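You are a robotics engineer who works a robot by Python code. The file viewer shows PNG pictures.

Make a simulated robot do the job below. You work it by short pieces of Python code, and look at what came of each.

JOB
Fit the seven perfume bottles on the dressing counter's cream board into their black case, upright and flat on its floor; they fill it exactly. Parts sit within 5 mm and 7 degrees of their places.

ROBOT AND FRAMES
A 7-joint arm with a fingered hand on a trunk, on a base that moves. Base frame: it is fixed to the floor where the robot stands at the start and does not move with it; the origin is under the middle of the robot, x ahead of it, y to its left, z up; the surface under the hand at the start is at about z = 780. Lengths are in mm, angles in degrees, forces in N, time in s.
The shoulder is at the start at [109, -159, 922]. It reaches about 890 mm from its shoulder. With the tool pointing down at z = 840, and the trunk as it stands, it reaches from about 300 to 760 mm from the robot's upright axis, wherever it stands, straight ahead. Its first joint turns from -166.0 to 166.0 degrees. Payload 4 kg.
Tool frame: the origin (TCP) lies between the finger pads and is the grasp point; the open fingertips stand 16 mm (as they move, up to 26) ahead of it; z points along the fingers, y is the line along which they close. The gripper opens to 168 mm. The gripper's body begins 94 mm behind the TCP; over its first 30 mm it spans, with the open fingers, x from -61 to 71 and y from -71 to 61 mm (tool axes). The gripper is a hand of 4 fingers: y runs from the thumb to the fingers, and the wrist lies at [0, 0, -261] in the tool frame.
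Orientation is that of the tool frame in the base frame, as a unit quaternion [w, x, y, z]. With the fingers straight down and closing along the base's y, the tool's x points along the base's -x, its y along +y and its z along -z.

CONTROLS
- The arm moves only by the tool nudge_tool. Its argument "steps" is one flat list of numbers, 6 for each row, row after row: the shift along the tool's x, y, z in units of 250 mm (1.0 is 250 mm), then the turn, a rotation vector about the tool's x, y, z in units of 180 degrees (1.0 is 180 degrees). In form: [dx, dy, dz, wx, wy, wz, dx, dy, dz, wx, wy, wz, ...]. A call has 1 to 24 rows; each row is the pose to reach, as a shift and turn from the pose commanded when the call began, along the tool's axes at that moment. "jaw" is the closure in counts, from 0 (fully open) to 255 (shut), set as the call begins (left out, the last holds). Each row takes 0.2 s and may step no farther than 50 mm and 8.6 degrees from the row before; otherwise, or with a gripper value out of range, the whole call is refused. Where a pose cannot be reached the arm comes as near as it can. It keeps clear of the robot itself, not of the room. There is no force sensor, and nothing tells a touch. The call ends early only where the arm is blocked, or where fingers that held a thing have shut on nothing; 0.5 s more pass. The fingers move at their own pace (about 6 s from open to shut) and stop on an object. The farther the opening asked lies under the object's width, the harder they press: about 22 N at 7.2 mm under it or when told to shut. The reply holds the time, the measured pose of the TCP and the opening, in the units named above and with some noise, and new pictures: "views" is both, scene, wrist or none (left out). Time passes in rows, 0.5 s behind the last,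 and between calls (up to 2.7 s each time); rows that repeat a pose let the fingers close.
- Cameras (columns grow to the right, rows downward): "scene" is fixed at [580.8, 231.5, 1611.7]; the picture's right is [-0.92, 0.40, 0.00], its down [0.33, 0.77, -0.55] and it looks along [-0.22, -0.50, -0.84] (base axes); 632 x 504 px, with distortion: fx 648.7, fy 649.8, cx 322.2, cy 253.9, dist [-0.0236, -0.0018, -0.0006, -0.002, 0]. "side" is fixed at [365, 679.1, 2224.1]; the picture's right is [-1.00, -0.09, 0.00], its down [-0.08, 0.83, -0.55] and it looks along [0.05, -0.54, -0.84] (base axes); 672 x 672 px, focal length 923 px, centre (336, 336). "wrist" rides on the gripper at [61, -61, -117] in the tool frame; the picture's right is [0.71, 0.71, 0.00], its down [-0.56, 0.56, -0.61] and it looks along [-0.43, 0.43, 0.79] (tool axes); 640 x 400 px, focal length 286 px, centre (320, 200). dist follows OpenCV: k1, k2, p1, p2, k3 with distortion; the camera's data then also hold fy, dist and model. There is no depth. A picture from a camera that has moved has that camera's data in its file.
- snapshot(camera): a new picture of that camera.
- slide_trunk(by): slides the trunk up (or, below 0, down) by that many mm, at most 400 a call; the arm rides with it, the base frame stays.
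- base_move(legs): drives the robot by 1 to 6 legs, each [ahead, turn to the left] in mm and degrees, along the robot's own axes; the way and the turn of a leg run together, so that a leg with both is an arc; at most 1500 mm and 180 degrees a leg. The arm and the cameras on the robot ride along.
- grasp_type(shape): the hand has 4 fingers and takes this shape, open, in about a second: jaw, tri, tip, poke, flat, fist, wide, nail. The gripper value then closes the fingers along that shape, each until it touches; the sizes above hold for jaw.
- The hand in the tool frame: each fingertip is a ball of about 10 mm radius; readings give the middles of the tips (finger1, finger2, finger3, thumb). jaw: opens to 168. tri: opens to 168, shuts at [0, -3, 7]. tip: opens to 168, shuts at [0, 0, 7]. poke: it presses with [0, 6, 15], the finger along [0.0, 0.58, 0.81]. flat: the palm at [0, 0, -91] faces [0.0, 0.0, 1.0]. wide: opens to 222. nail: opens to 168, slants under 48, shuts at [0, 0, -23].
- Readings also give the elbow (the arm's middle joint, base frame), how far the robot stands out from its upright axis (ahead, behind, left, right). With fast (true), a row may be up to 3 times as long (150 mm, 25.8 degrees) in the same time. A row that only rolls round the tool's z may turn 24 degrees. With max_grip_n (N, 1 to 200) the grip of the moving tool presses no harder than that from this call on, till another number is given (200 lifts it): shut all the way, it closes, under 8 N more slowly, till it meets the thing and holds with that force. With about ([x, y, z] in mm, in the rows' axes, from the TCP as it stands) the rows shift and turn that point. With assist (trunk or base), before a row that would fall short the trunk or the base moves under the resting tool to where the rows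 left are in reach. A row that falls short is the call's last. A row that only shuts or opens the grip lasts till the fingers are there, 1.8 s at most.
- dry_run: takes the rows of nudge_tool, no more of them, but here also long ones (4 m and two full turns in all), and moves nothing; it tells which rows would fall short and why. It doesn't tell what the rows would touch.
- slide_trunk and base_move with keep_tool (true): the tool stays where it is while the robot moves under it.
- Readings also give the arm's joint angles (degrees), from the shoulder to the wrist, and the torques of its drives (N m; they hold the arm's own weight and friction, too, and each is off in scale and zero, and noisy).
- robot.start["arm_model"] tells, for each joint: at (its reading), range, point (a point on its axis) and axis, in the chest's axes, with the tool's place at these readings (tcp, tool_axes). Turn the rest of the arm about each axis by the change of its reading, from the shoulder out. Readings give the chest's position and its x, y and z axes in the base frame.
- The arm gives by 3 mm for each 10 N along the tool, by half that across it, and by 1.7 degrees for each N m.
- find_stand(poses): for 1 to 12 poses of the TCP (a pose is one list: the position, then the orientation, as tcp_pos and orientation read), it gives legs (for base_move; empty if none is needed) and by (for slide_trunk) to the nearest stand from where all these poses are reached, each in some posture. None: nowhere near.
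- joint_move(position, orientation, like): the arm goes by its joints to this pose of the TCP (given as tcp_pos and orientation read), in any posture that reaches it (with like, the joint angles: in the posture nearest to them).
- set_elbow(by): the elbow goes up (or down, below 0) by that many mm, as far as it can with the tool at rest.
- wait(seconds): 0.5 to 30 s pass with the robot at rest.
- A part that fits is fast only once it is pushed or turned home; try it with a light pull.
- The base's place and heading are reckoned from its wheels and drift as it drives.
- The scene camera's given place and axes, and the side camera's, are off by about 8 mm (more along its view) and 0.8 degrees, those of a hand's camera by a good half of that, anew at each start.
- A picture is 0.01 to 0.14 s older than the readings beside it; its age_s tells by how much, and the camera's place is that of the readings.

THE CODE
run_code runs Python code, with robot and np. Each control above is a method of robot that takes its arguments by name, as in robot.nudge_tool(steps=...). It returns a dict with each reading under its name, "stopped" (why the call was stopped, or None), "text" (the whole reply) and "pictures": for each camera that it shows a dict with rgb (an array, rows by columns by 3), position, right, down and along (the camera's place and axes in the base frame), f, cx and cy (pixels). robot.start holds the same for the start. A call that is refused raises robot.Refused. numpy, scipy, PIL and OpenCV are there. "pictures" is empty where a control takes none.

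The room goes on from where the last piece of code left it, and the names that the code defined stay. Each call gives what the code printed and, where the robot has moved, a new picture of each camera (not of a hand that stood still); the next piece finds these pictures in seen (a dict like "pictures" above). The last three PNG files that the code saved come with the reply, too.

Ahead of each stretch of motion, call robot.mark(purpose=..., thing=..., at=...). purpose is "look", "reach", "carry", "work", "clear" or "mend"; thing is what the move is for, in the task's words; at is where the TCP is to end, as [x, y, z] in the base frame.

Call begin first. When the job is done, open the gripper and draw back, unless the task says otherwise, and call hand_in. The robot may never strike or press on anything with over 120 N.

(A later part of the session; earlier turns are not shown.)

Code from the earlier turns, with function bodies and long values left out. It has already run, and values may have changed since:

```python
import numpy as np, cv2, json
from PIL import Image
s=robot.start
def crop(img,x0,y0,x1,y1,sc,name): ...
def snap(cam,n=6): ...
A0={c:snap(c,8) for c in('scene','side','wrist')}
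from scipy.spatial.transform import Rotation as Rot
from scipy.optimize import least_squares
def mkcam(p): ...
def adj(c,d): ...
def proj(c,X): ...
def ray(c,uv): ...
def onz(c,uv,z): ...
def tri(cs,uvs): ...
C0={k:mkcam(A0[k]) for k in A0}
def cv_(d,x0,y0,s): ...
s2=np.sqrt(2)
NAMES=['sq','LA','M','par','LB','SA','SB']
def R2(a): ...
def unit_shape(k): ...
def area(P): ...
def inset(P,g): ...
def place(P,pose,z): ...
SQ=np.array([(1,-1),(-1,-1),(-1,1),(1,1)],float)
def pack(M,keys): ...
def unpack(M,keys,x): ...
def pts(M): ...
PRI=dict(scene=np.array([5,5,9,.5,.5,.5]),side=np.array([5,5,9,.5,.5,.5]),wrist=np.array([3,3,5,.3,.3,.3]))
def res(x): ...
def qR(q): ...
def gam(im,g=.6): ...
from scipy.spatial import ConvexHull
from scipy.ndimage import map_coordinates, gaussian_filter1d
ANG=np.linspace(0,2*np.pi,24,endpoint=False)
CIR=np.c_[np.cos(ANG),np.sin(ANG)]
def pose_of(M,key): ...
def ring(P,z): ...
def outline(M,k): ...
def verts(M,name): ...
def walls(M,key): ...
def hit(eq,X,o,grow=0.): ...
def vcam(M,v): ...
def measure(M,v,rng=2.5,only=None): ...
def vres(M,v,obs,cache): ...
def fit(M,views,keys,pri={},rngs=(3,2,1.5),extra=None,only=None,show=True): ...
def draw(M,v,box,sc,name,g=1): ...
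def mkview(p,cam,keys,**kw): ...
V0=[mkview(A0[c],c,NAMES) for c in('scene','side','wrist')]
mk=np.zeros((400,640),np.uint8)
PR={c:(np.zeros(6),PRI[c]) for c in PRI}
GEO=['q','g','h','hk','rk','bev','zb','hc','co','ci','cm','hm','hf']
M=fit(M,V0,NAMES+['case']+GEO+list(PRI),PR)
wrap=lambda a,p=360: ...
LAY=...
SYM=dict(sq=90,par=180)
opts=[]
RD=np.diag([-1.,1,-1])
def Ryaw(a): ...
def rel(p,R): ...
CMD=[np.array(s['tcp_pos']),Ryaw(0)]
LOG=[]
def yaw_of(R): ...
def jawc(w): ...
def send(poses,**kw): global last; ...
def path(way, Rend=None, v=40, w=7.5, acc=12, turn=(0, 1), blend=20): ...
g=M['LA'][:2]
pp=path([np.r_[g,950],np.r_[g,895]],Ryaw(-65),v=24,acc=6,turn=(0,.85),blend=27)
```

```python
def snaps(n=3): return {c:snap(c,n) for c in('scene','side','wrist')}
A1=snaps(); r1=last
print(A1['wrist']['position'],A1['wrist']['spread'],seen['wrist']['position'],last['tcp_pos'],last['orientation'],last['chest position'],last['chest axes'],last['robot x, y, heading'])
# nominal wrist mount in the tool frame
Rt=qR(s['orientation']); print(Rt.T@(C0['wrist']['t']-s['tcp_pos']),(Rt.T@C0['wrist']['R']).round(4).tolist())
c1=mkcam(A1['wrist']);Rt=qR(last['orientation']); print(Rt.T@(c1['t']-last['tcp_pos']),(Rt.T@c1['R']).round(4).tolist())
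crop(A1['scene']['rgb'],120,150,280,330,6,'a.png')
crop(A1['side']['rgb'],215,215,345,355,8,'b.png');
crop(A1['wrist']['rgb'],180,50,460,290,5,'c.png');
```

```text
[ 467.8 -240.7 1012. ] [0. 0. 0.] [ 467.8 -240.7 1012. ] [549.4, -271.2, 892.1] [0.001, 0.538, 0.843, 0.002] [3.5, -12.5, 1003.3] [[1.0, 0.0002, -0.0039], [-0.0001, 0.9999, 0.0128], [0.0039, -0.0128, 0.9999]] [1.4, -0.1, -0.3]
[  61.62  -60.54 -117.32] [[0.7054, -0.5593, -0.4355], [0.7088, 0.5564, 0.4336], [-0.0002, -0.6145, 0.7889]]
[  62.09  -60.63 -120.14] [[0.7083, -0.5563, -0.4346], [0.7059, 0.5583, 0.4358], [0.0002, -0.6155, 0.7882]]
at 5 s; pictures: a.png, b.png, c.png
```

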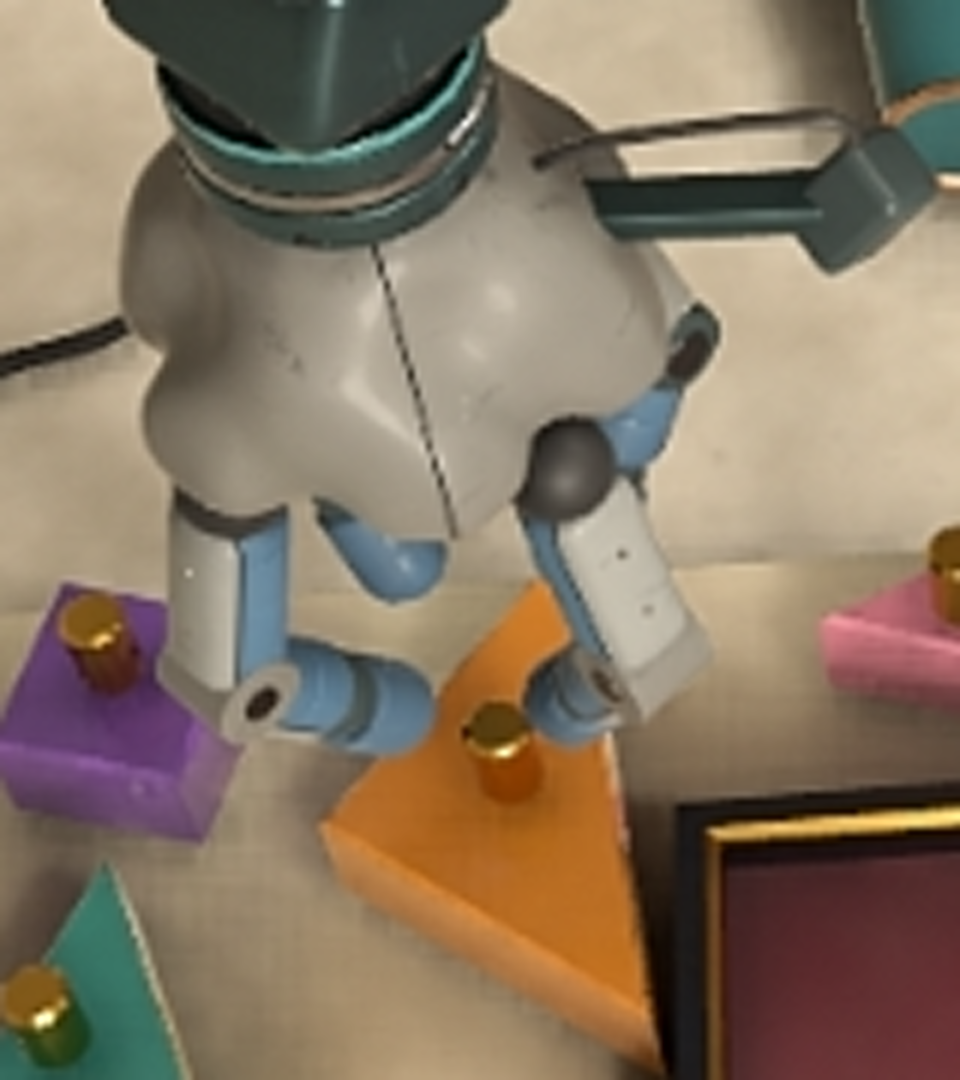

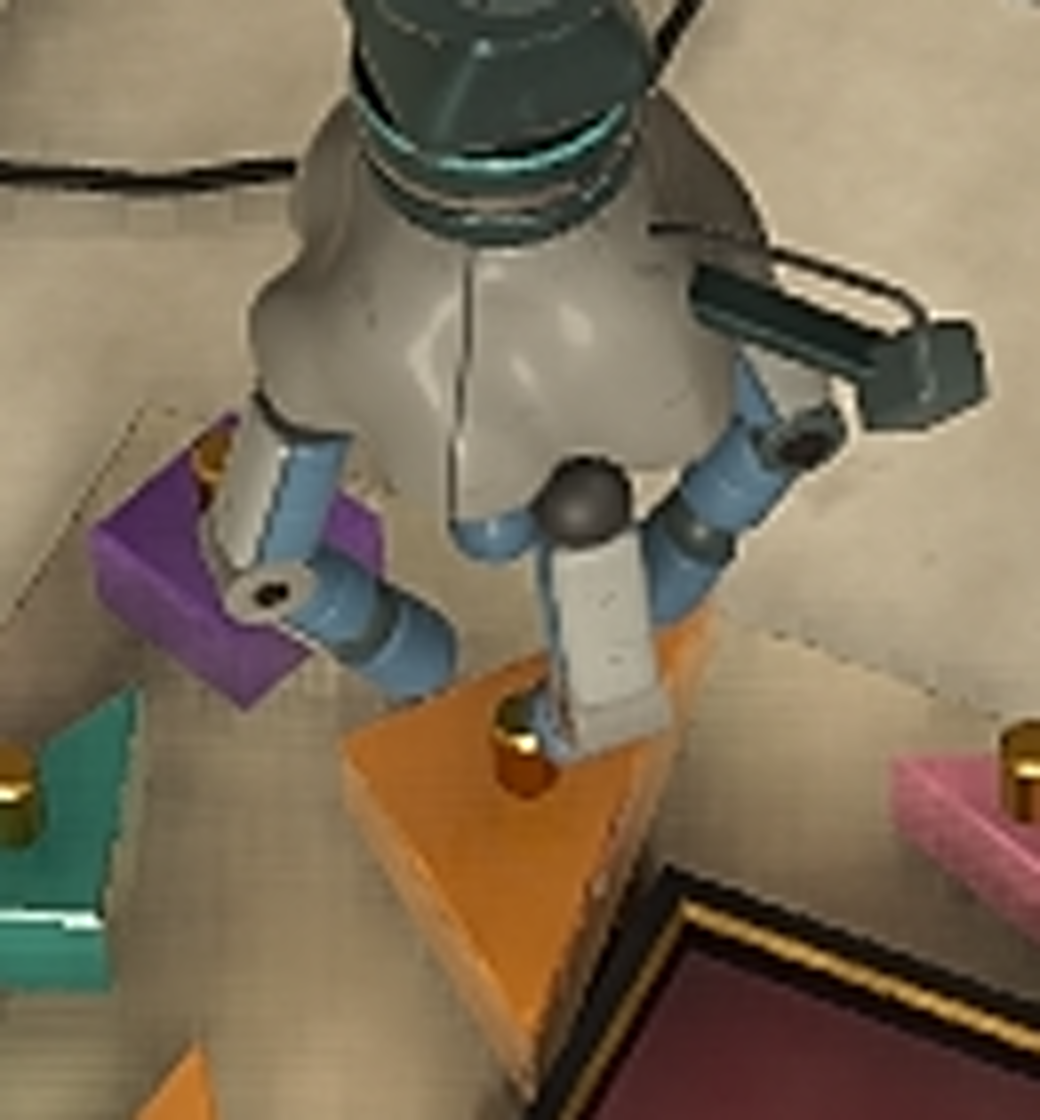

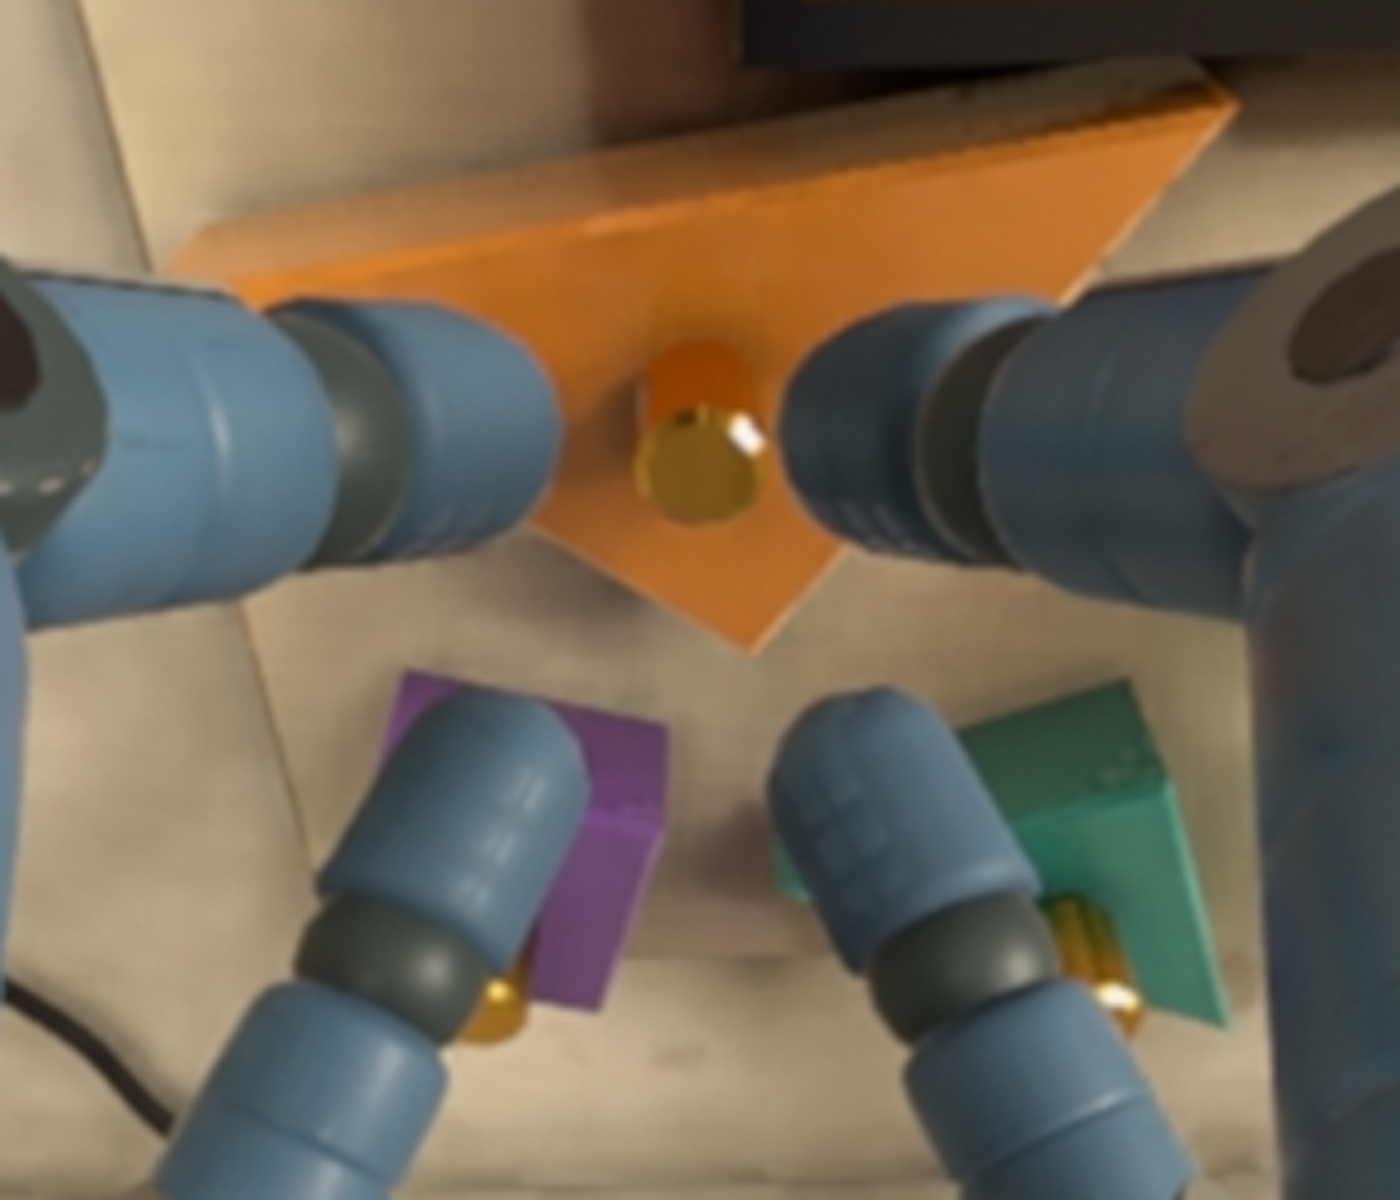

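```python
a_=np.arctan2(.615,.7885)
RM=np.array([[1/s2,1/s2,0],[-np.cos(a_)/s2,np.cos(a_)/s2,-np.sin(a_)],[-np.sin(a_)/s2,np.sin(a_)/s2,np.cos(a_)]]).T; TM=np.array([61.2,-61.2,-117.2])
def tcp_of(p):
    c=mkcam(p); R=c['R']@RM.T; return c['t']-R@TM,R
for A in(A0,A1):
    t,R=tcp_of(A['wrist']); print(t,yaw_of(R),R[:,2]*57.3)
FD=np.array([(1,0,0),(0,1,0),(-1,0,0),(0,-1,0.)]); EZ=np.array([0,0,1.])
M.update(kn0=np.array([85,-40.]),kn1=np.array([58,-30.]),kw=np.array([12.,13.]),tipz=np.array([7.]),o0=np.zeros(6),o1=np.zeros(6))
PO=(np.zeros(6),np.array([.4,.4,.4,.08,.08,.08])); PR['o0']=PR['o1']=PO
def cr(x0,y0,s_,u,v): return np.array([x0+u/s_,y0+v/s_])
def handmask(M,v,T,rt,kn):
    c=vcam(M,v); H,W=v['img'].shape[:2]; mk=np.zeros((H,W),np.uint8); t,R=T
    sph=np.array([(np.cos(a)*np.cos(b),np.sin(a)*np.cos(b),np.sin(b)) for a in ANG[::2] for b in np.linspace(-1.4,1.4,7)])
    def caps(a,ra,b,rb):
        X=np.r_[a+sph*ra,b+sph*rb]@R.T+t; X=X[(X-c['t'])@c['R'][:,2]>5]
        if len(X)>3: cv2.fillConvexPoly(mk,cv2.convexHull(np.clip(proj(c,X),-5000,5000).astype(np.int32)),1)
    for d in FD:
        k=d*kn[0]+EZ*kn[1]; caps(d*rt+EZ*6,12.5,k,15); caps(k,18,d*42-EZ*90,18)
    if v['cam']!='wrist': caps(-EZ*125,58,-EZ*260,45); caps(TM,20,-EZ*140,10)
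    else: mk[330:]=1
    return cv2.dilate(mk,np.ones((5,5) if v['cam']=='wrist' else (3,3),np.uint8))>0
T0,T1=tcp_of(A0['wrist']),tcp_of(A1['wrist'])
HO=[] # camera, hand pose, kind, finger, side, state, pixel, sigma
for f_,u,v_ in((0,953,345),(1,752,745),(2,172,582),(3,405,205)): HO.append(('scene',T0,'tip',f_,0,93.3,cr(240,0,6,u,v_),1.))
for f_,u,v_ in((0,803,608),(1,458,845),(2,140,558)): HO.append(('side',T0,'tip',f_,0,93.3,cr(345,110,6,u,v_),1.))
for f_,u,v_ in((0,570,700),(1,388,710),(2,402,560)): HO.append(('scene',T1,'tip',f_,0,26.9,cr(120,150,6,u,v_),.8))
for f_,u,v_ in((1,415,657),(2,490,520)): HO.append(('side',T1,'tip',f_,0,26.9,cr(215,215,8,u,v_),.8))
for f_,u,v_ in((0,886,420),(1,858,775),(2,497,778),(3,457,422)): HO.append(('wrist',None,'tip',f_,0,26.9,cr(180,50,5,u,v_),np.array([.7,2.])))
for f_,u,v_ in((1,842,530),(2,424,531)): HO.append(('wrist',None,'tip',f_,0,93.3,cr(0,0,2,u,v_),2.))
for f_,u,v_ in((0,923,175),(2,242,369)): HO.append(('scene',T0,'kn',f_,1,'kn0',cr(240,0,6,u,v_),.4))
for f_,u,v_ in((0,766,494),(2,208,453)): HO.append(('side',T0,'kn',f_,1,'kn0',cr(345,110,6,u,v_),.4))
for f_,sd_,u,v_ in((1,0,262,704),(0,1,606,685),(3,0,690,355)): HO.append(('scene',T1,'kn',f_,sd_,'kn1',cr(120,150,6,u,v_),.4))
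for f_,sd_,u,v_ in((1,0,272,594),(3,0,803,443)): HO.append(('side',T1,'kn',f_,sd_,'kn1',cr(215,215,8,u,v_),.4))
for f_,sd_,u,v_ in((3,0,160,112),(0,3,455,112)): HO.append(('wrist',None,'kn',f_,sd_,'kn1',cr(0,0,1,u,v_),1.5))
for f_,sd_,u,v_ in((3,0,137,143),(0,3,1084,143)): HO.append(('wrist',None,'kn',f_,sd_,'kn0',cr(0,0,2,u,v_),2.5))
CW=dict(C0['wrist'],R=RM,t=TM)
def handres(m):
    cs={'scene':adj(C0['scene'],m['scene']),'side':adj(C0['side'],m['side']),'wrist':adj(CW,m['wrist'])}; r=[]
    for cam,T,kind,f_,sd_,st,uv,sg in HO:
        X=FD[f_]*st+EZ*7 if kind=='tip' else FD[f_]*m[st][0]+EZ*m[st][1]+FD[sd_]*m['kw'][int(f_==3)]
        if T: X=T[1]@X+T[0]
        r.append((proj(cs[cam],X)[0]-uv)/sg)
    r=np.concatenate(r); return np.sign(r)*np.sqrt(4*np.log1p(r*r/4))
V0[2]['own']='o0'
ALL=NAMES+['case']+GEO+list(PRI)+['kn0','kn1','kw','o0']
M=fit(M,V0,ALL,PR,rngs=(2,2),extra=handres,show=False)
v1=mkview(A1['wrist'],'wrist',NAMES,own='o1',rs=1.6,sig=.7); v1['mask']=handmask(M,v1,T1,27,M['kn1'])
ALL+=['o1']
M=fit(M,V0+[v1],ALL,PR,rngs=(3,2,1.5),extra=handres)
print(handres(M).reshape(-1,2).T)
draw(M,v1,(150,0,640,300),3,'c.png',.7)
```

```text
[ 311.66 -365.43 1041.57] -0.023816046543925943 [ -0.03   0.1  -57.3 ]
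[ 549.64 -270.08  895.1 ] -64.99759127348483 [  0.25   0.11 -57.3 ]
sq [ 632.2 -335.8 -171.4] [0.36 0.42 0.35]
LA [ 553.41 -268.36 -100.87] [0.26 0.35 0.12]
M [ 669.42 -242.6    46.39] [0.36 0.46 0.22]
par [ 707.21 -130.82 -121.18] [0.43 0.54 0.22]
LB [ 629.1  -120.65   63.32] [0.35 0.46 0.1 ]
SA [ 437.4  -271.28  140.95] [0.26 0.34 0.45]
SB [479.42 -22.88 -39.22] [0.42 0.45 0.31]
case [ 469.01 -147.98  -18.7 ] [0.29 0.34 0.08]
q [35.46] [0.16]
g [0.69] [0.12]
h [29.61] [0.51]
hk [26.67] [0.56]
rk [7.56] [0.1]
bev [1.38] [0.49]
zb [795.27] [0.64]
hc [26.12] [0.18]
co [81.08] [0.11]
ci [71.07] [0.11]
cm [73.89] [0.1]
hm [3.17] [0.18]
hf [11.07] [0.21]
scene [-2.96  3.42 -6.43  0.17 -0.3   0.19] [1.31 1.24 1.07 0.08 0.08 0.06]
side [-0.72 -3.17 -7.27 -0.16  0.02 -0.16] [2.58 2.17 1.99 0.08 0.09 0.07]
wrist [ 2.99  3.7  11.38 -0.33 -0.19  0.32] [0.22 0.38 0.48 0.07 0.08 0.08]
kn0 [ 76.26 -51.24] [0.26 0.72]
kn1 [ 60.71 -44.25] [0.23 0.8 ]
kw [10.9  11.49] [0.42 0.53]
o0 [-0.14  0.03 -0.24 -0.08 -0.06 -0.01] [0.34 0.35 0.34 0.07 0.06 0.06]
o1 [-0.11 -0.08 -0.04  0.05  0.05  0.03] [0.3  0.29 0.33 0.07 0.06 0.06]
mad px [('scene', 1470, 0.11), ('side', 1063, 0.08), ('wrist', 973, 0.17), ('wrist', 488, 0.14)]
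[[-0.8  -0.03 -0.73 -0.42 -0.1  -0.08  0.53 -0.75  1.1   0.24  0.51  0.98 -0.94 -0.45  0.04  0.01  0.12  0.08  0.32  0.77  0.53  0.38 -0.24 -0.39 -0.71 -0.59
   0.29  0.87  0.74  0.45  0.2 ]
 [-0.12 -0.56 -0.44  0.23 -0.22 -0.62  0.18 -0.83 -1.02  0.61 -1.08  0.83  1.68 -0.43 -0.53  1.72 -1.5  -1.33 -0.34  0.81 -0.84 -0.34  0.3   0.82 -0.48 -0.37
   0.67  0.37  0.23  0.02 -0.4 ]]
at 5 s; pictures: c.png
```

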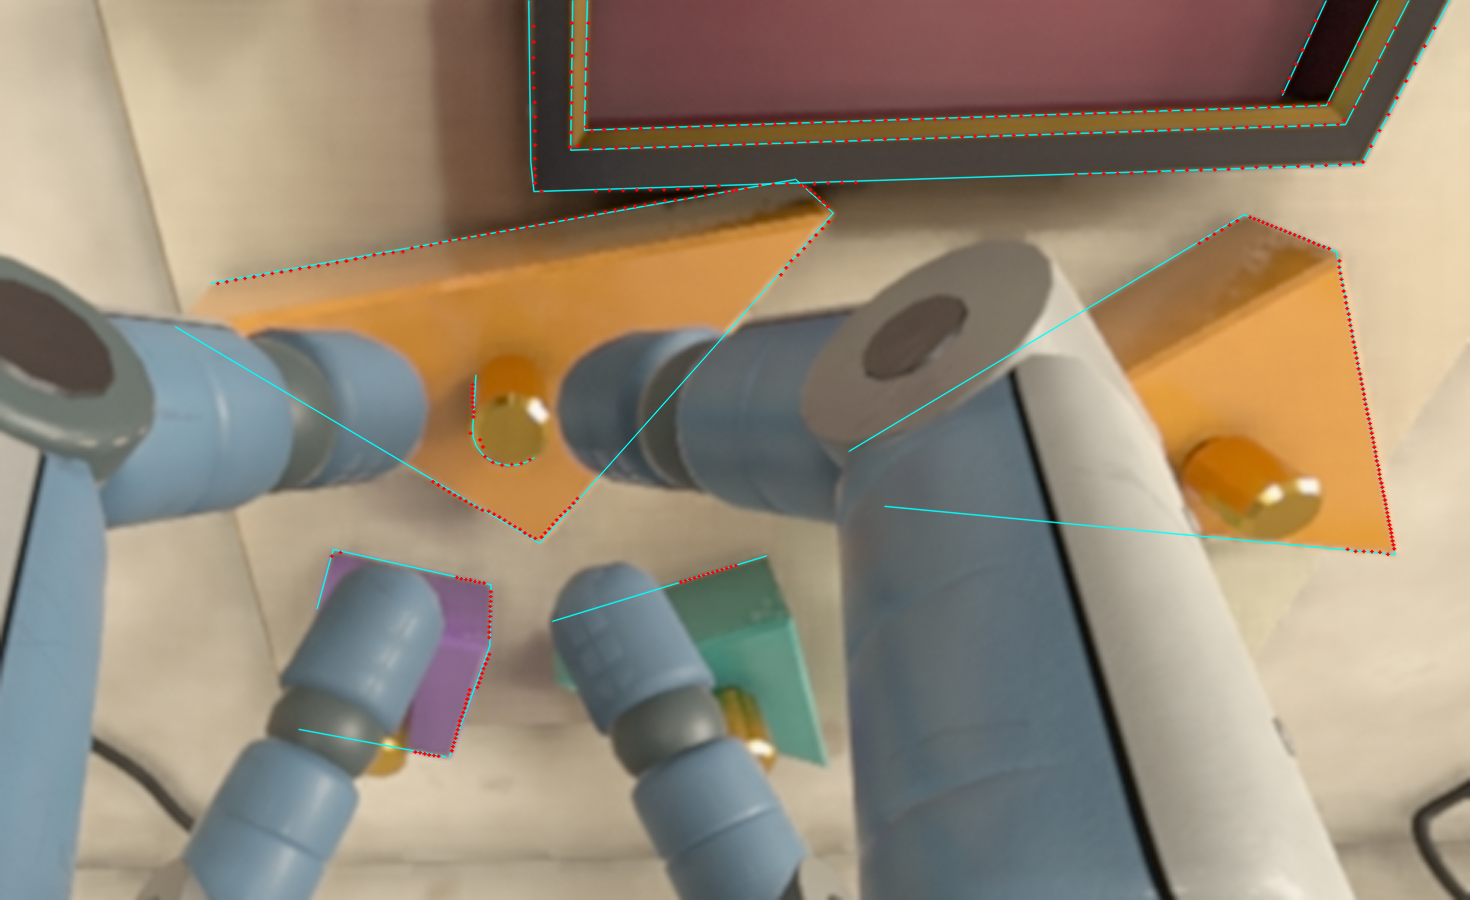

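```python
ZG=847.
def now():
    p=robot.snapshot(camera='wrist')['pictures']['wrist']; t,R=tcp_of(p)
    print('now',t,round(yaw_of(R),2),'err',t-CMD[0],np.degrees(Rot.from_matrix(R@CMD[1].T).as_rotvec())); return t,R
g=M['LA'][:2]-np.array([0.1,1.5])
robot.mark(purpose='reach',thing='large orange perfume bottle',at=[float(g[0]),float(g[1]),ZG])
send(path([np.r_[g,875],np.r_[g,ZG]],v=14,acc=5),jaw=jawc(28)); now();
```

```text
rows 7 stopped None | cmd [ 553.31 -269.86  847.  ] -65.0 err [-1.11 -0.14 -2.8 ] [ 0.1  -0.06  0.07]
  w 27.9 [[23.7, 0.2, 7.2], [0.5, 22.8, 6.9], [-23.8, 0.6, 6.9], [0.0, -23.4, 5.9]] 
  q [99.6, -83.7, 67.8, 21.3, -44.2, 90.6, 3.2] tau [0.58, -0.47, -19.09, -5.23, -0.09, 0.04, 0.08] t 6.5
now [ 551.48 -267.92  843.4 ] -64.93 err [-1.83  1.94 -3.6 ] [ 0.28 -0.1   0.07]
at 7 s; pictures: scene, wrist, side
```

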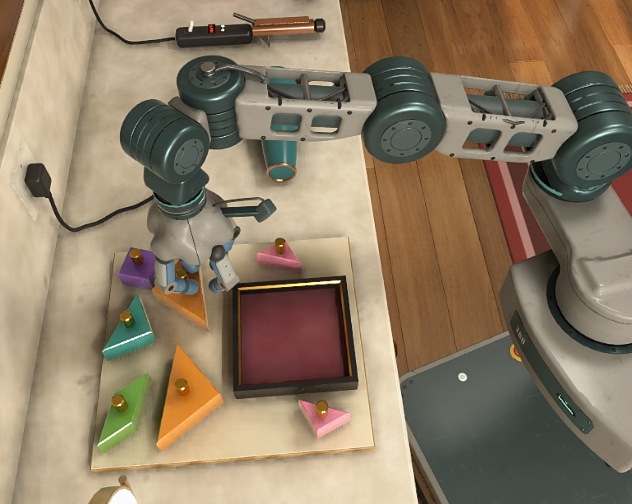

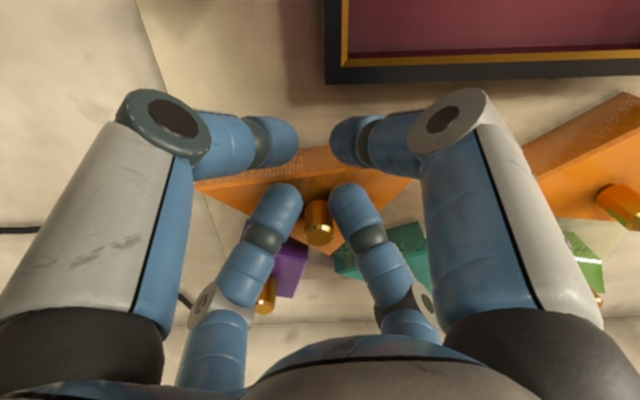

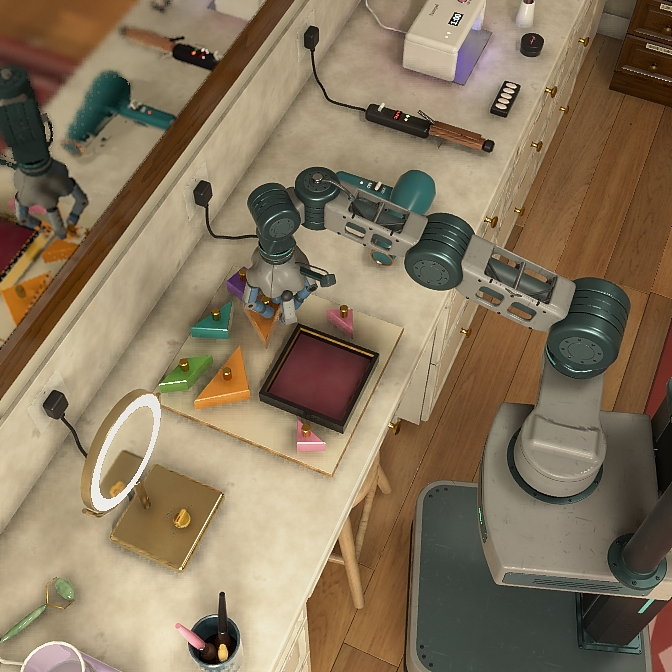

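```python
A2=snaps(); T2=now(); print(last['text'])
M['LA_b']=M['LA']+[28,-10,0]; M['o2']=np.zeros(6); PR['o2']=(np.zeros(6),np.array([2,2,2,.3,.3,.3]))
K2=[k if k!='LA' else 'LA_b' for k in NAMES]
def views(A,keys,own,rt):
    T=tcp_of(A['wrist']); vs=[mkview(A['scene'],'scene',keys),mkview(A['side'],'side',keys),mkview(A['wrist'],'wrist',keys,own=own,rs=1.6,sig=.7)]
    for v in vs: v['mask']=handmask(M,v,T,rt,M['kn1']+[(rt-27)*.35,0])
    return vs
V2=views(A2,K2,'o2',23.5)
print(onz(vcam(M,V2[2]),[(319,235)],851.5),onz(vcam(M,V2[2]),[(329,255)],824.5))
M['LA_b'][:2]=onz(vcam(M,V2[2]),[(319,235)],851.5)[0,:2]
M=fit(M,V2,['LA_b','o2'],PR,rngs=(5,3,2,1.5))
m_=fit(M,V2,K2,PR,rngs=(2,1.5))
draw(M,V2[0],(90,200,290,380),6,'a.png');draw(M,V2[2],(150,0,640,330),3,'c.png',.7)
```

```text
now [ 551.48 -267.92  843.4 ] -64.93 err [-1.83  1.94 -3.6 ] [ 0.28 -0.1   0.07]
time_s: 6.5
tcp_pos: [552.2, -270.0, 844.2]
orientation: [0.0, 0.537, 0.844, 0.001]
gripper_width: 27.9
shape: jaw
fingertips: [[23.7, 0.2, 7.2], [0.5, 22.8, 6.9], [-23.8, 0.6, 6.9], [0.0, -23.4, 5.9]]
joint angles: [99.6, -83.7, 67.8, 21.3, -44.2, 90.6, 3.2]
joint torques: [0.58, -0.47, -19.09, -5.23, -0.09, 0.04, 0.08]
elbow: [278.9, -236.2, 1067.5]
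joints allow a turn about the tool's z of: [280.0, -210.0]
trunk travel left (down, up): [-486.0, 104.0]
robot x, y, heading: [1.4, -0.1, -0.3]
stands out: [623.0, 255.0, 268.0, 355.0]
chest position: [3.5, -12.5, 1003.3]
chest axes: [[1.0, 0.0002, -0.0039], [-0.0002, 0.9999, 0.0128], [0.0039, -0.0128, 0.9999]]
[[ 577.22 -275.27  851.5 ]] [[ 623.13 -285.02  824.5 ]]
LA_b [ 582.27 -277.16 -101.86] [0.14 0.18 0.21]
o2 [ 0.44  2.12 -0.17 -0.03 -0.09 -0.07] [0.22 0.39 0.2  0.12 0.08 0.04]
mad px [('scene', 1338, 0.11), ('side', 962, 0.08), ('wrist', 354, 0.18)]
sq [ 631.98 -335.88 -171.25] [0.14 0.13 0.42]
LA_b [ 582.26 -277.15 -101.85] [0.12 0.16 0.2 ]
M [ 669.47 -242.85   46.34] [0.13 0.12 0.21]
par [ 707.24 -130.85 -121.15] [0.15 0.14 0.21]
LB [ 629.1  -120.53   63.25] [0.06 0.08 0.09]
SA [ 437.43 -271.53  141.1 ] [0.17 0.25 0.65]
SB [479.46 -22.89 -39.22] [0.13 0.12 0.3 ]
mad px [('scene', 1338, 0.11), ('side', 961, 0.08), ('wrist', 354, 0.18)]
at 7 s; pictures: a.png, c.png
```

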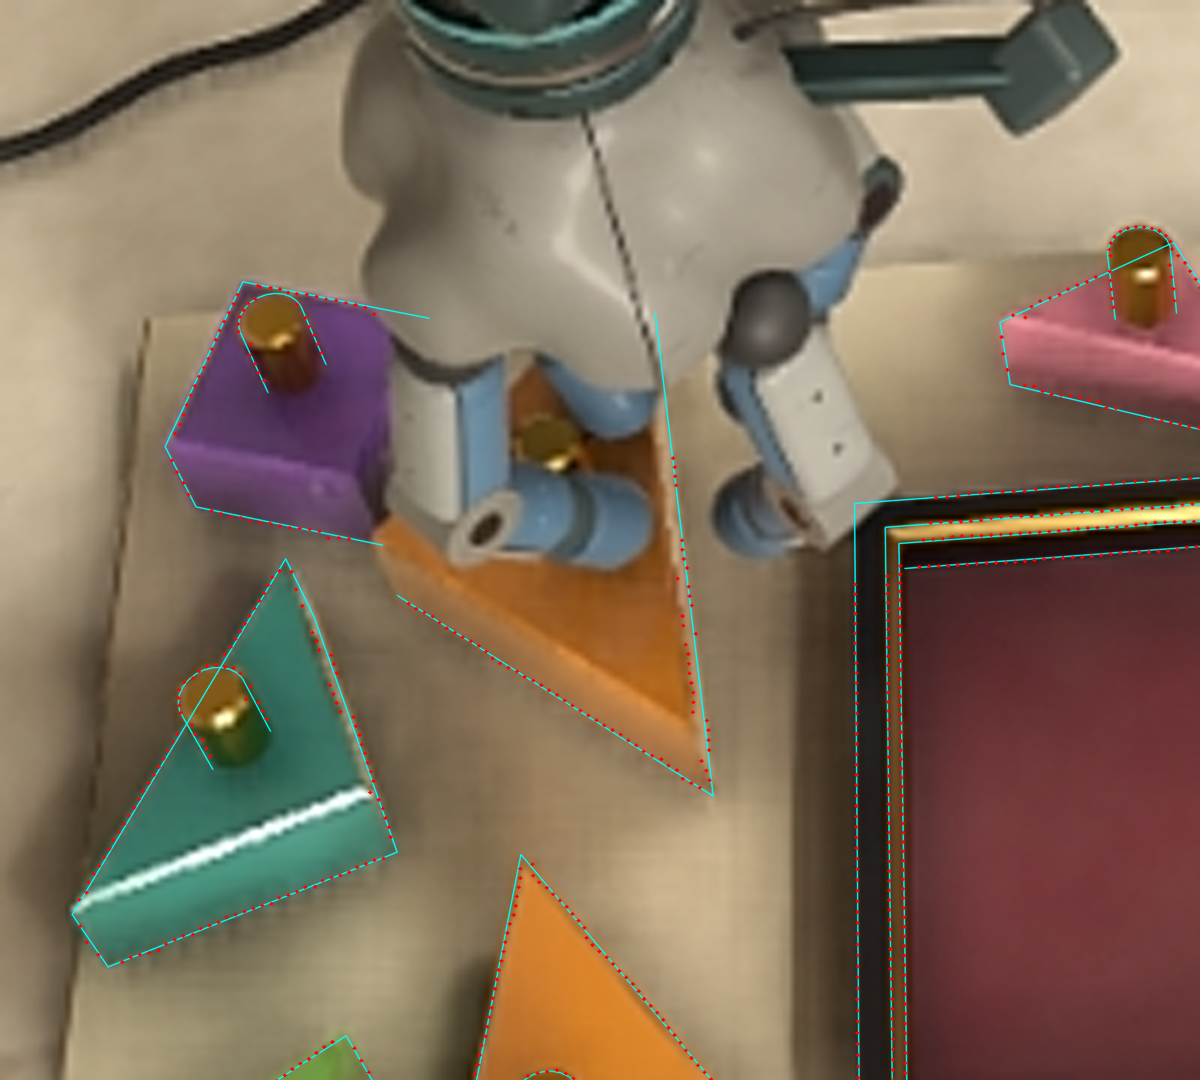

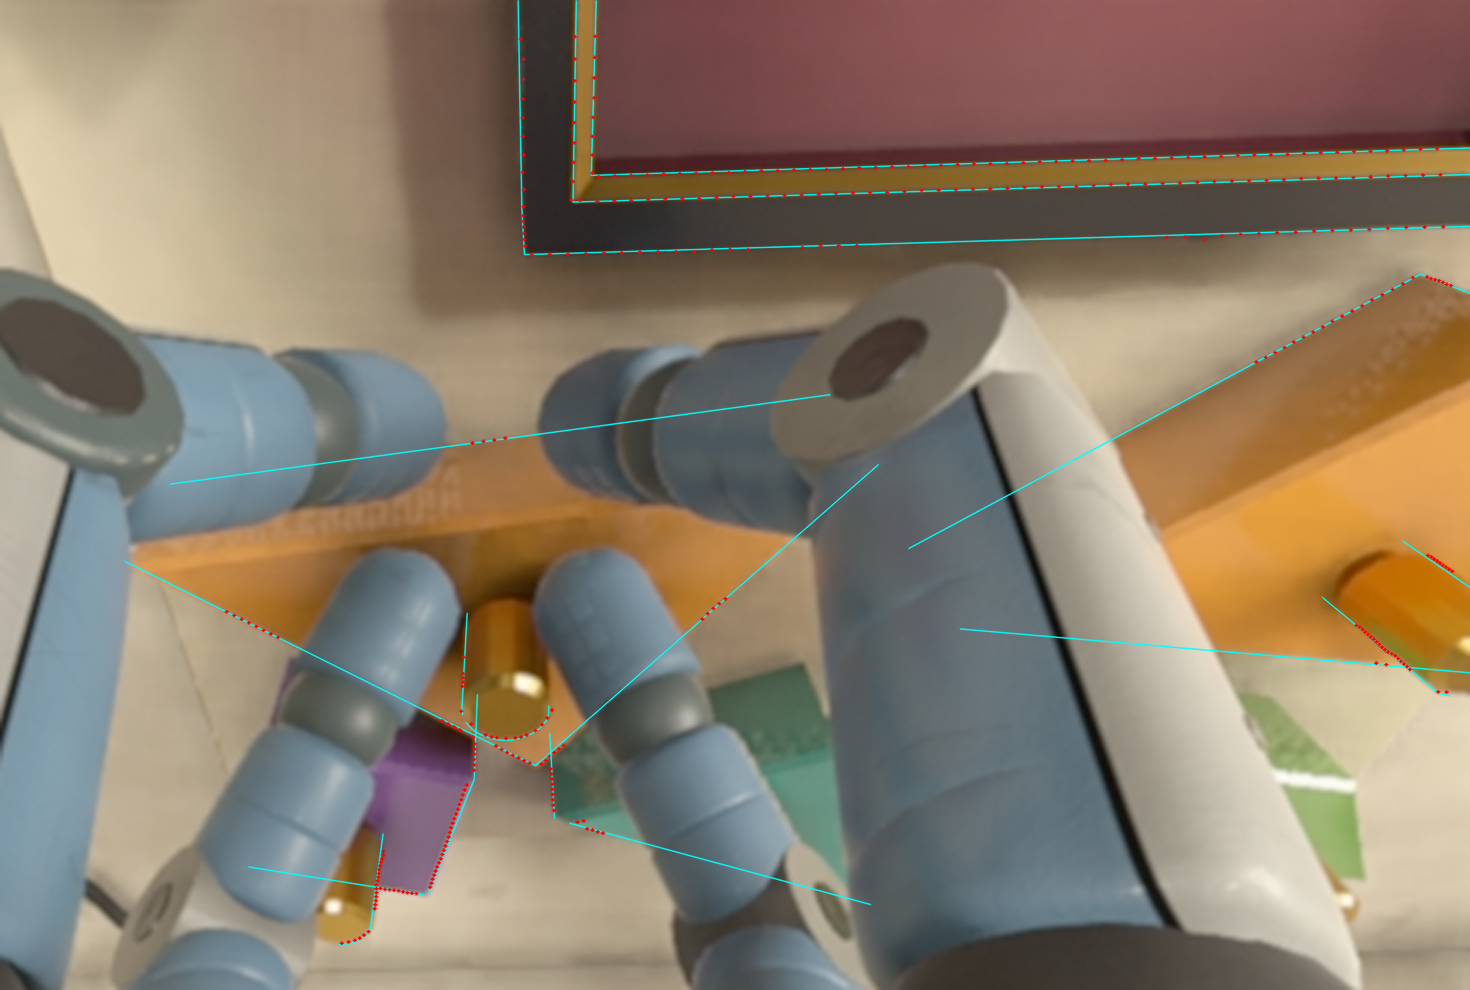

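```python
def rd(sec=.5):
    global last
    r=robot.wait(seconds=sec); last=r
    print('t',r['time_s'],'err',np.array(r['tcp_pos'])-CMD[0],r['gripper_width'],r['joint angles'],r['joint torques']); return r
print(A2['wrist']['age_s'],A1['wrist']['age_s'])
rd(.5); now();
am=s['arm_model']
def fk(r):
    p=np.array(am['tcp']);R=np.array(am['tool_axes']).T
    for i in range(6,-1,-1):
        Q=Rot.from_rotvec(np.array(am['axis'][i])*np.radians(r['joint angles'][i]-am['at'][i])).as_matrix(); o=np.array(am['point'][i]); p=o+Q@(p-o); R=Q@R
    Cx=np.array(r['chest axes']).T; return Cx@p+r['chest position']
for r in(s,LOG[0][2],LOG[1][2],last): print(fk(r),r['tcp_pos'])
print(LOG[0][2]['text'])
```

```text
0.03 0.037
t 7.0 err [-1.11 -0.24 -2.5 ] 28.1 [99.6, -83.7, 67.7, 21.3, -44.2, 90.6, 3.2] [0.0, -0.14, -19.33, -4.98, -0.01, 0.04, 0.02]
now [ 551.45 -268.04  843.76] -64.94 err [-1.86  1.82 -3.24] [ 0.28 -0.14  0.06]
[ 308.31 -353.12 1043.82] [312.0, -365.9, 1041.5]
[ 546.02 -259.62  896.53] [549.4, -271.2, 892.1]
[ 549.03 -258.26  846.21] [552.2, -270.0, 844.2]
[ 549.28 -258.33  847.12] [552.2, -270.1, 844.5]
time_s: 4.7
tcp_pos: [549.4, -271.2, 892.1]
orientation: [0.001, 0.538, 0.843, 0.002]
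gripper_width: 35.9
shape: jaw
fingertips: [[26.6, -0.6, 7.5], [0.6, 26.8, 7.2], [-26.8, 0.1, 6.9], [-0.5, -27.0, 6.7]]
joint angles: [95.0, -78.8, 56.4, 32.5, -42.6, 90.6, 1.3]
joint torques: [-0.41, 0.11, -18.56, -4.86, -0.02, -0.01, 0.0]
elbow: [276.0, -232.3, 1116.8]
joints allow a turn about the tool's z of: [280.0, -200.0]
trunk travel left (down, up): [-486.0, 104.0]
robot x, y, heading: [1.4, -0.1, -0.3]
stands out: [622.0, 255.0, 268.0, 354.0]
chest position: [3.5, -12.5, 1003.3]
chest axes: [[1.0, 0.0002, -0.0039], [-0.0001, 0.9999, 0.0128], [0.0039, -0.0128, 0.9999]]
at 7 s; pictures: scene, wrist, side
```

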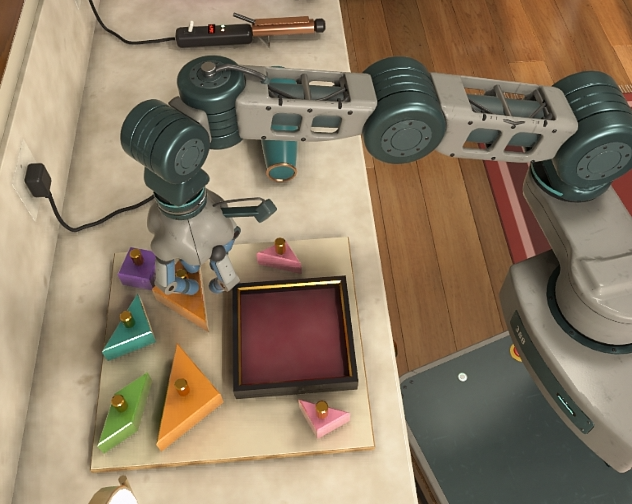

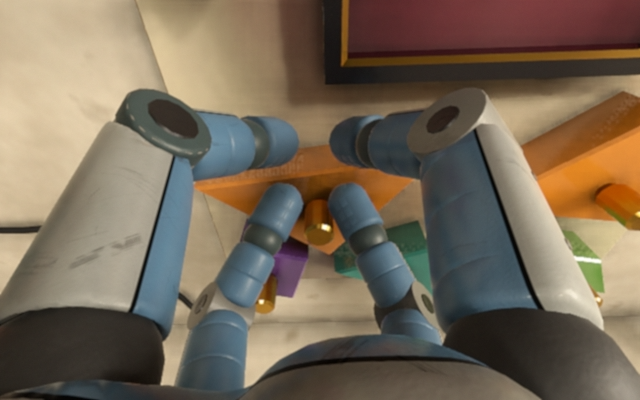

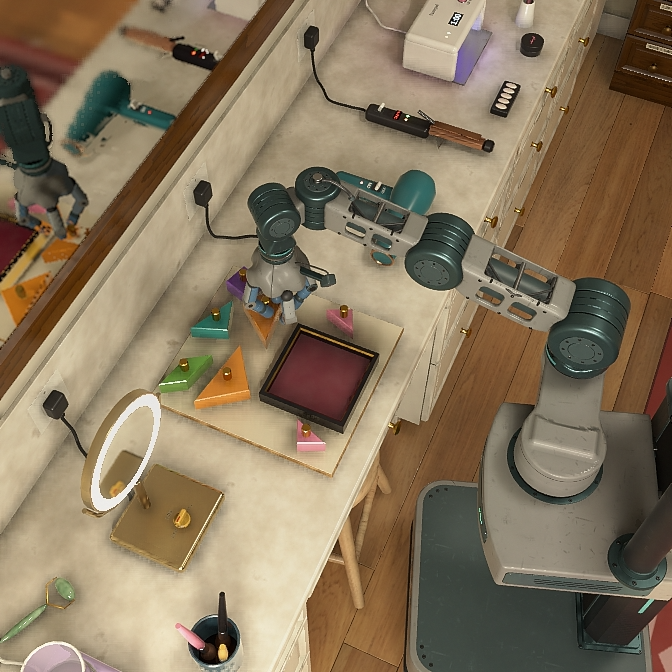

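```python
def tvis(M,v,show=True):
    c=vcam(M,v); m=adj(CW,M['wrist']); R=c['R']@m['R'].T; t=c['t']-R@m['t']
    if show: print('vis tcp',t,round(yaw_of(R),2),'err',t-CMD[0],np.degrees(Rot.from_matrix(R@CMD[1].T).as_rotvec()),'| read err',np.array(last['tcp_pos'])-CMD[0])
    return t,R
tv,_=tvis(M,V2[2]); e=tv-CMD[0]
g=M['LA_b'][:2]-e[:2]
robot.mark(purpose='mend',thing='large orange perfume bottle',at=[float(g[0]),float(g[1]),ZG+2])
send(path([np.r_[CMD[0][:2],886],np.r_[g,886],np.r_[g,ZG+2]],v=14,acc=5,blend=12),jaw=jawc(28)); now();
```

```text
vis tcp [ 553.07 -268.27  844.89] -64.93 err [-0.24  1.59 -2.11] [ 0.17 -0.09  0.07] | read err [-1.11 -0.24 -2.5 ]
rows 10 stopped None | cmd [ 582.51 -278.75  849.  ] -65.0 err [ 0.59  0.45 -1.1 ] [ 0.13 -0.22  0.07]
  w 28.1 [[23.7, 0.2, 7.2], [0.5, 22.8, 6.9], [-23.8, 0.6, 6.9], [0.0, -23.4, 5.9]] 
  q [89.6, -73.4, 67.0, 22.0, -40.9, 90.6, -0.5] tau [-0.23, -0.2, -19.05, -5.1, 0.03, 0.02, 0.03] t 9.4
now [ 582.54 -276.58  848.53] -64.92 err [ 0.03  2.17 -0.47] [ 0.25 -0.18  0.08]
at 9 s; pictures: scene, wrist, side
```

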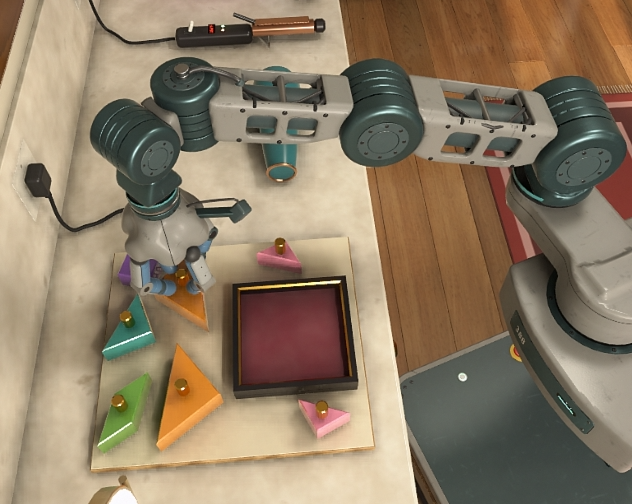

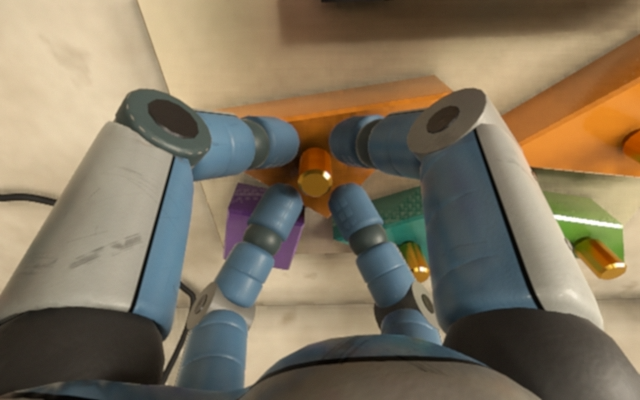

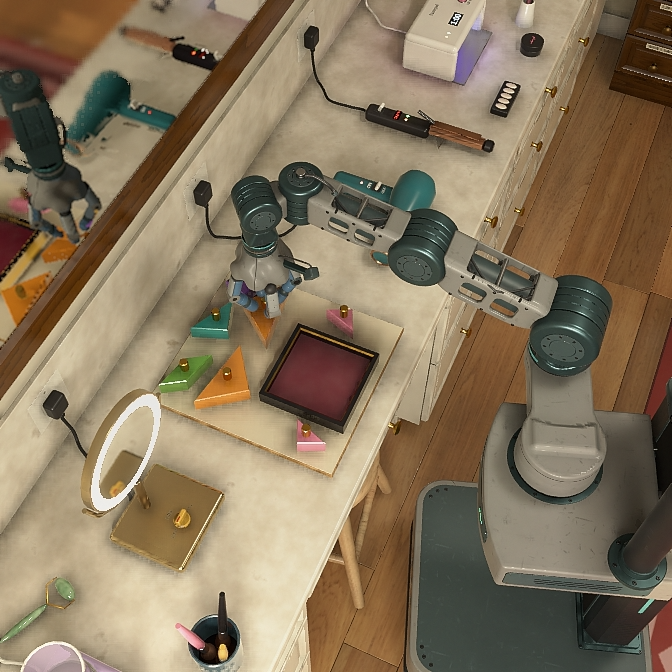

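```python
KEYS=list(K2); NV=[3]; HIST=[]
def look(rt,free=(),rngs=(3,2,1.5),show=True,n=3):
    global M
    A=snaps(n); o='o%d'%NV[0]; NV[0]+=1; M[o]=np.zeros(6); PR[o]=(np.zeros(6),np.array([1.5,1.5,1.5,.12,.12,.12]))
    vs=views(A,KEYS,o,rt); M=fit(M,vs,list(free)+[o],PR,rngs=rngs,show=show); T=tvis(M,vs[2]); HIST.append(dict(vs=vs,cmd=(CMD[0].copy(),CMD[1].copy()),r=last,T=T)); return vs,T
vs,T=look(23.5,['LA_b']); print('cap - tcp',M['LA_b'][:2]-T[0][:2])
draw(M,vs[2],(150,0,640,330),3,'c.png',.7)
```

```text
LA_b [ 582.18 -277.01 -101.51] [0.15 0.21 0.2 ]
o3 [-0.28  0.08 -0.29 -0.07 -0.17 -0.01] [0.32 0.36 0.23 0.1  0.08 0.05]
mad px [('scene', 1292, 0.11), ('side', 935, 0.08), ('wrist', 240, 0.17)]
vis tcp [ 582.31 -277.21  848.9 ] -65.01 err [-0.19  1.54 -0.1 ] [ 0.09 -0.19 -0.01] | read err [ 0.59  0.45 -1.1 ]
cap - tcp [-0.14  0.2 ]
at 9 s; pictures: c.png
```

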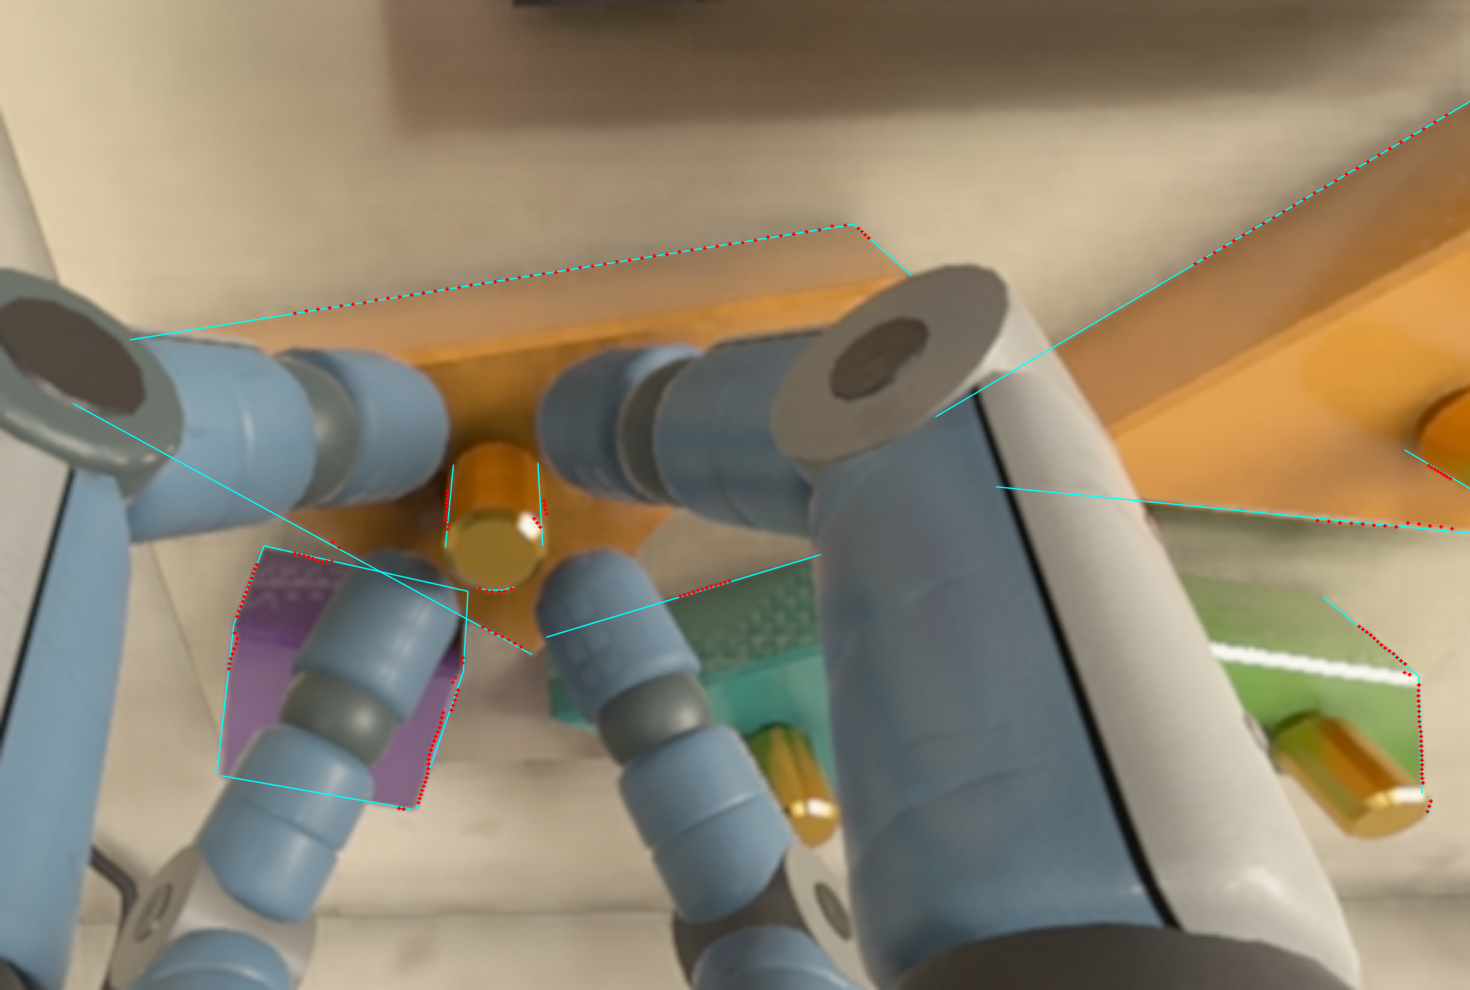

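```python
Tg=T
send([(CMD[0],CMD[1])],jaw=255,max_grip_n=16);
```

```text
rows 1 stopped None | cmd [ 582.51 -278.75  849.  ] -65.0 err [-0.31  1.05 -2.2 ] [ 0.13 -0.22 -0.09]
  w 12.2 [[15.0, 0.0, 5.5], [-0.2, 14.5, 5.6], [-14.1, 0.2, 6.2], [0.2, -13.1, 5.9]] 
  q [89.7, -73.4, 67.1, 21.9, -40.9, 90.6, -0.4] tau [-0.19, -0.1, -20.29, -5.57, -0.02, 0.06, 0.01] t 11.1
at 11 s; pictures: scene, wrist, side
```

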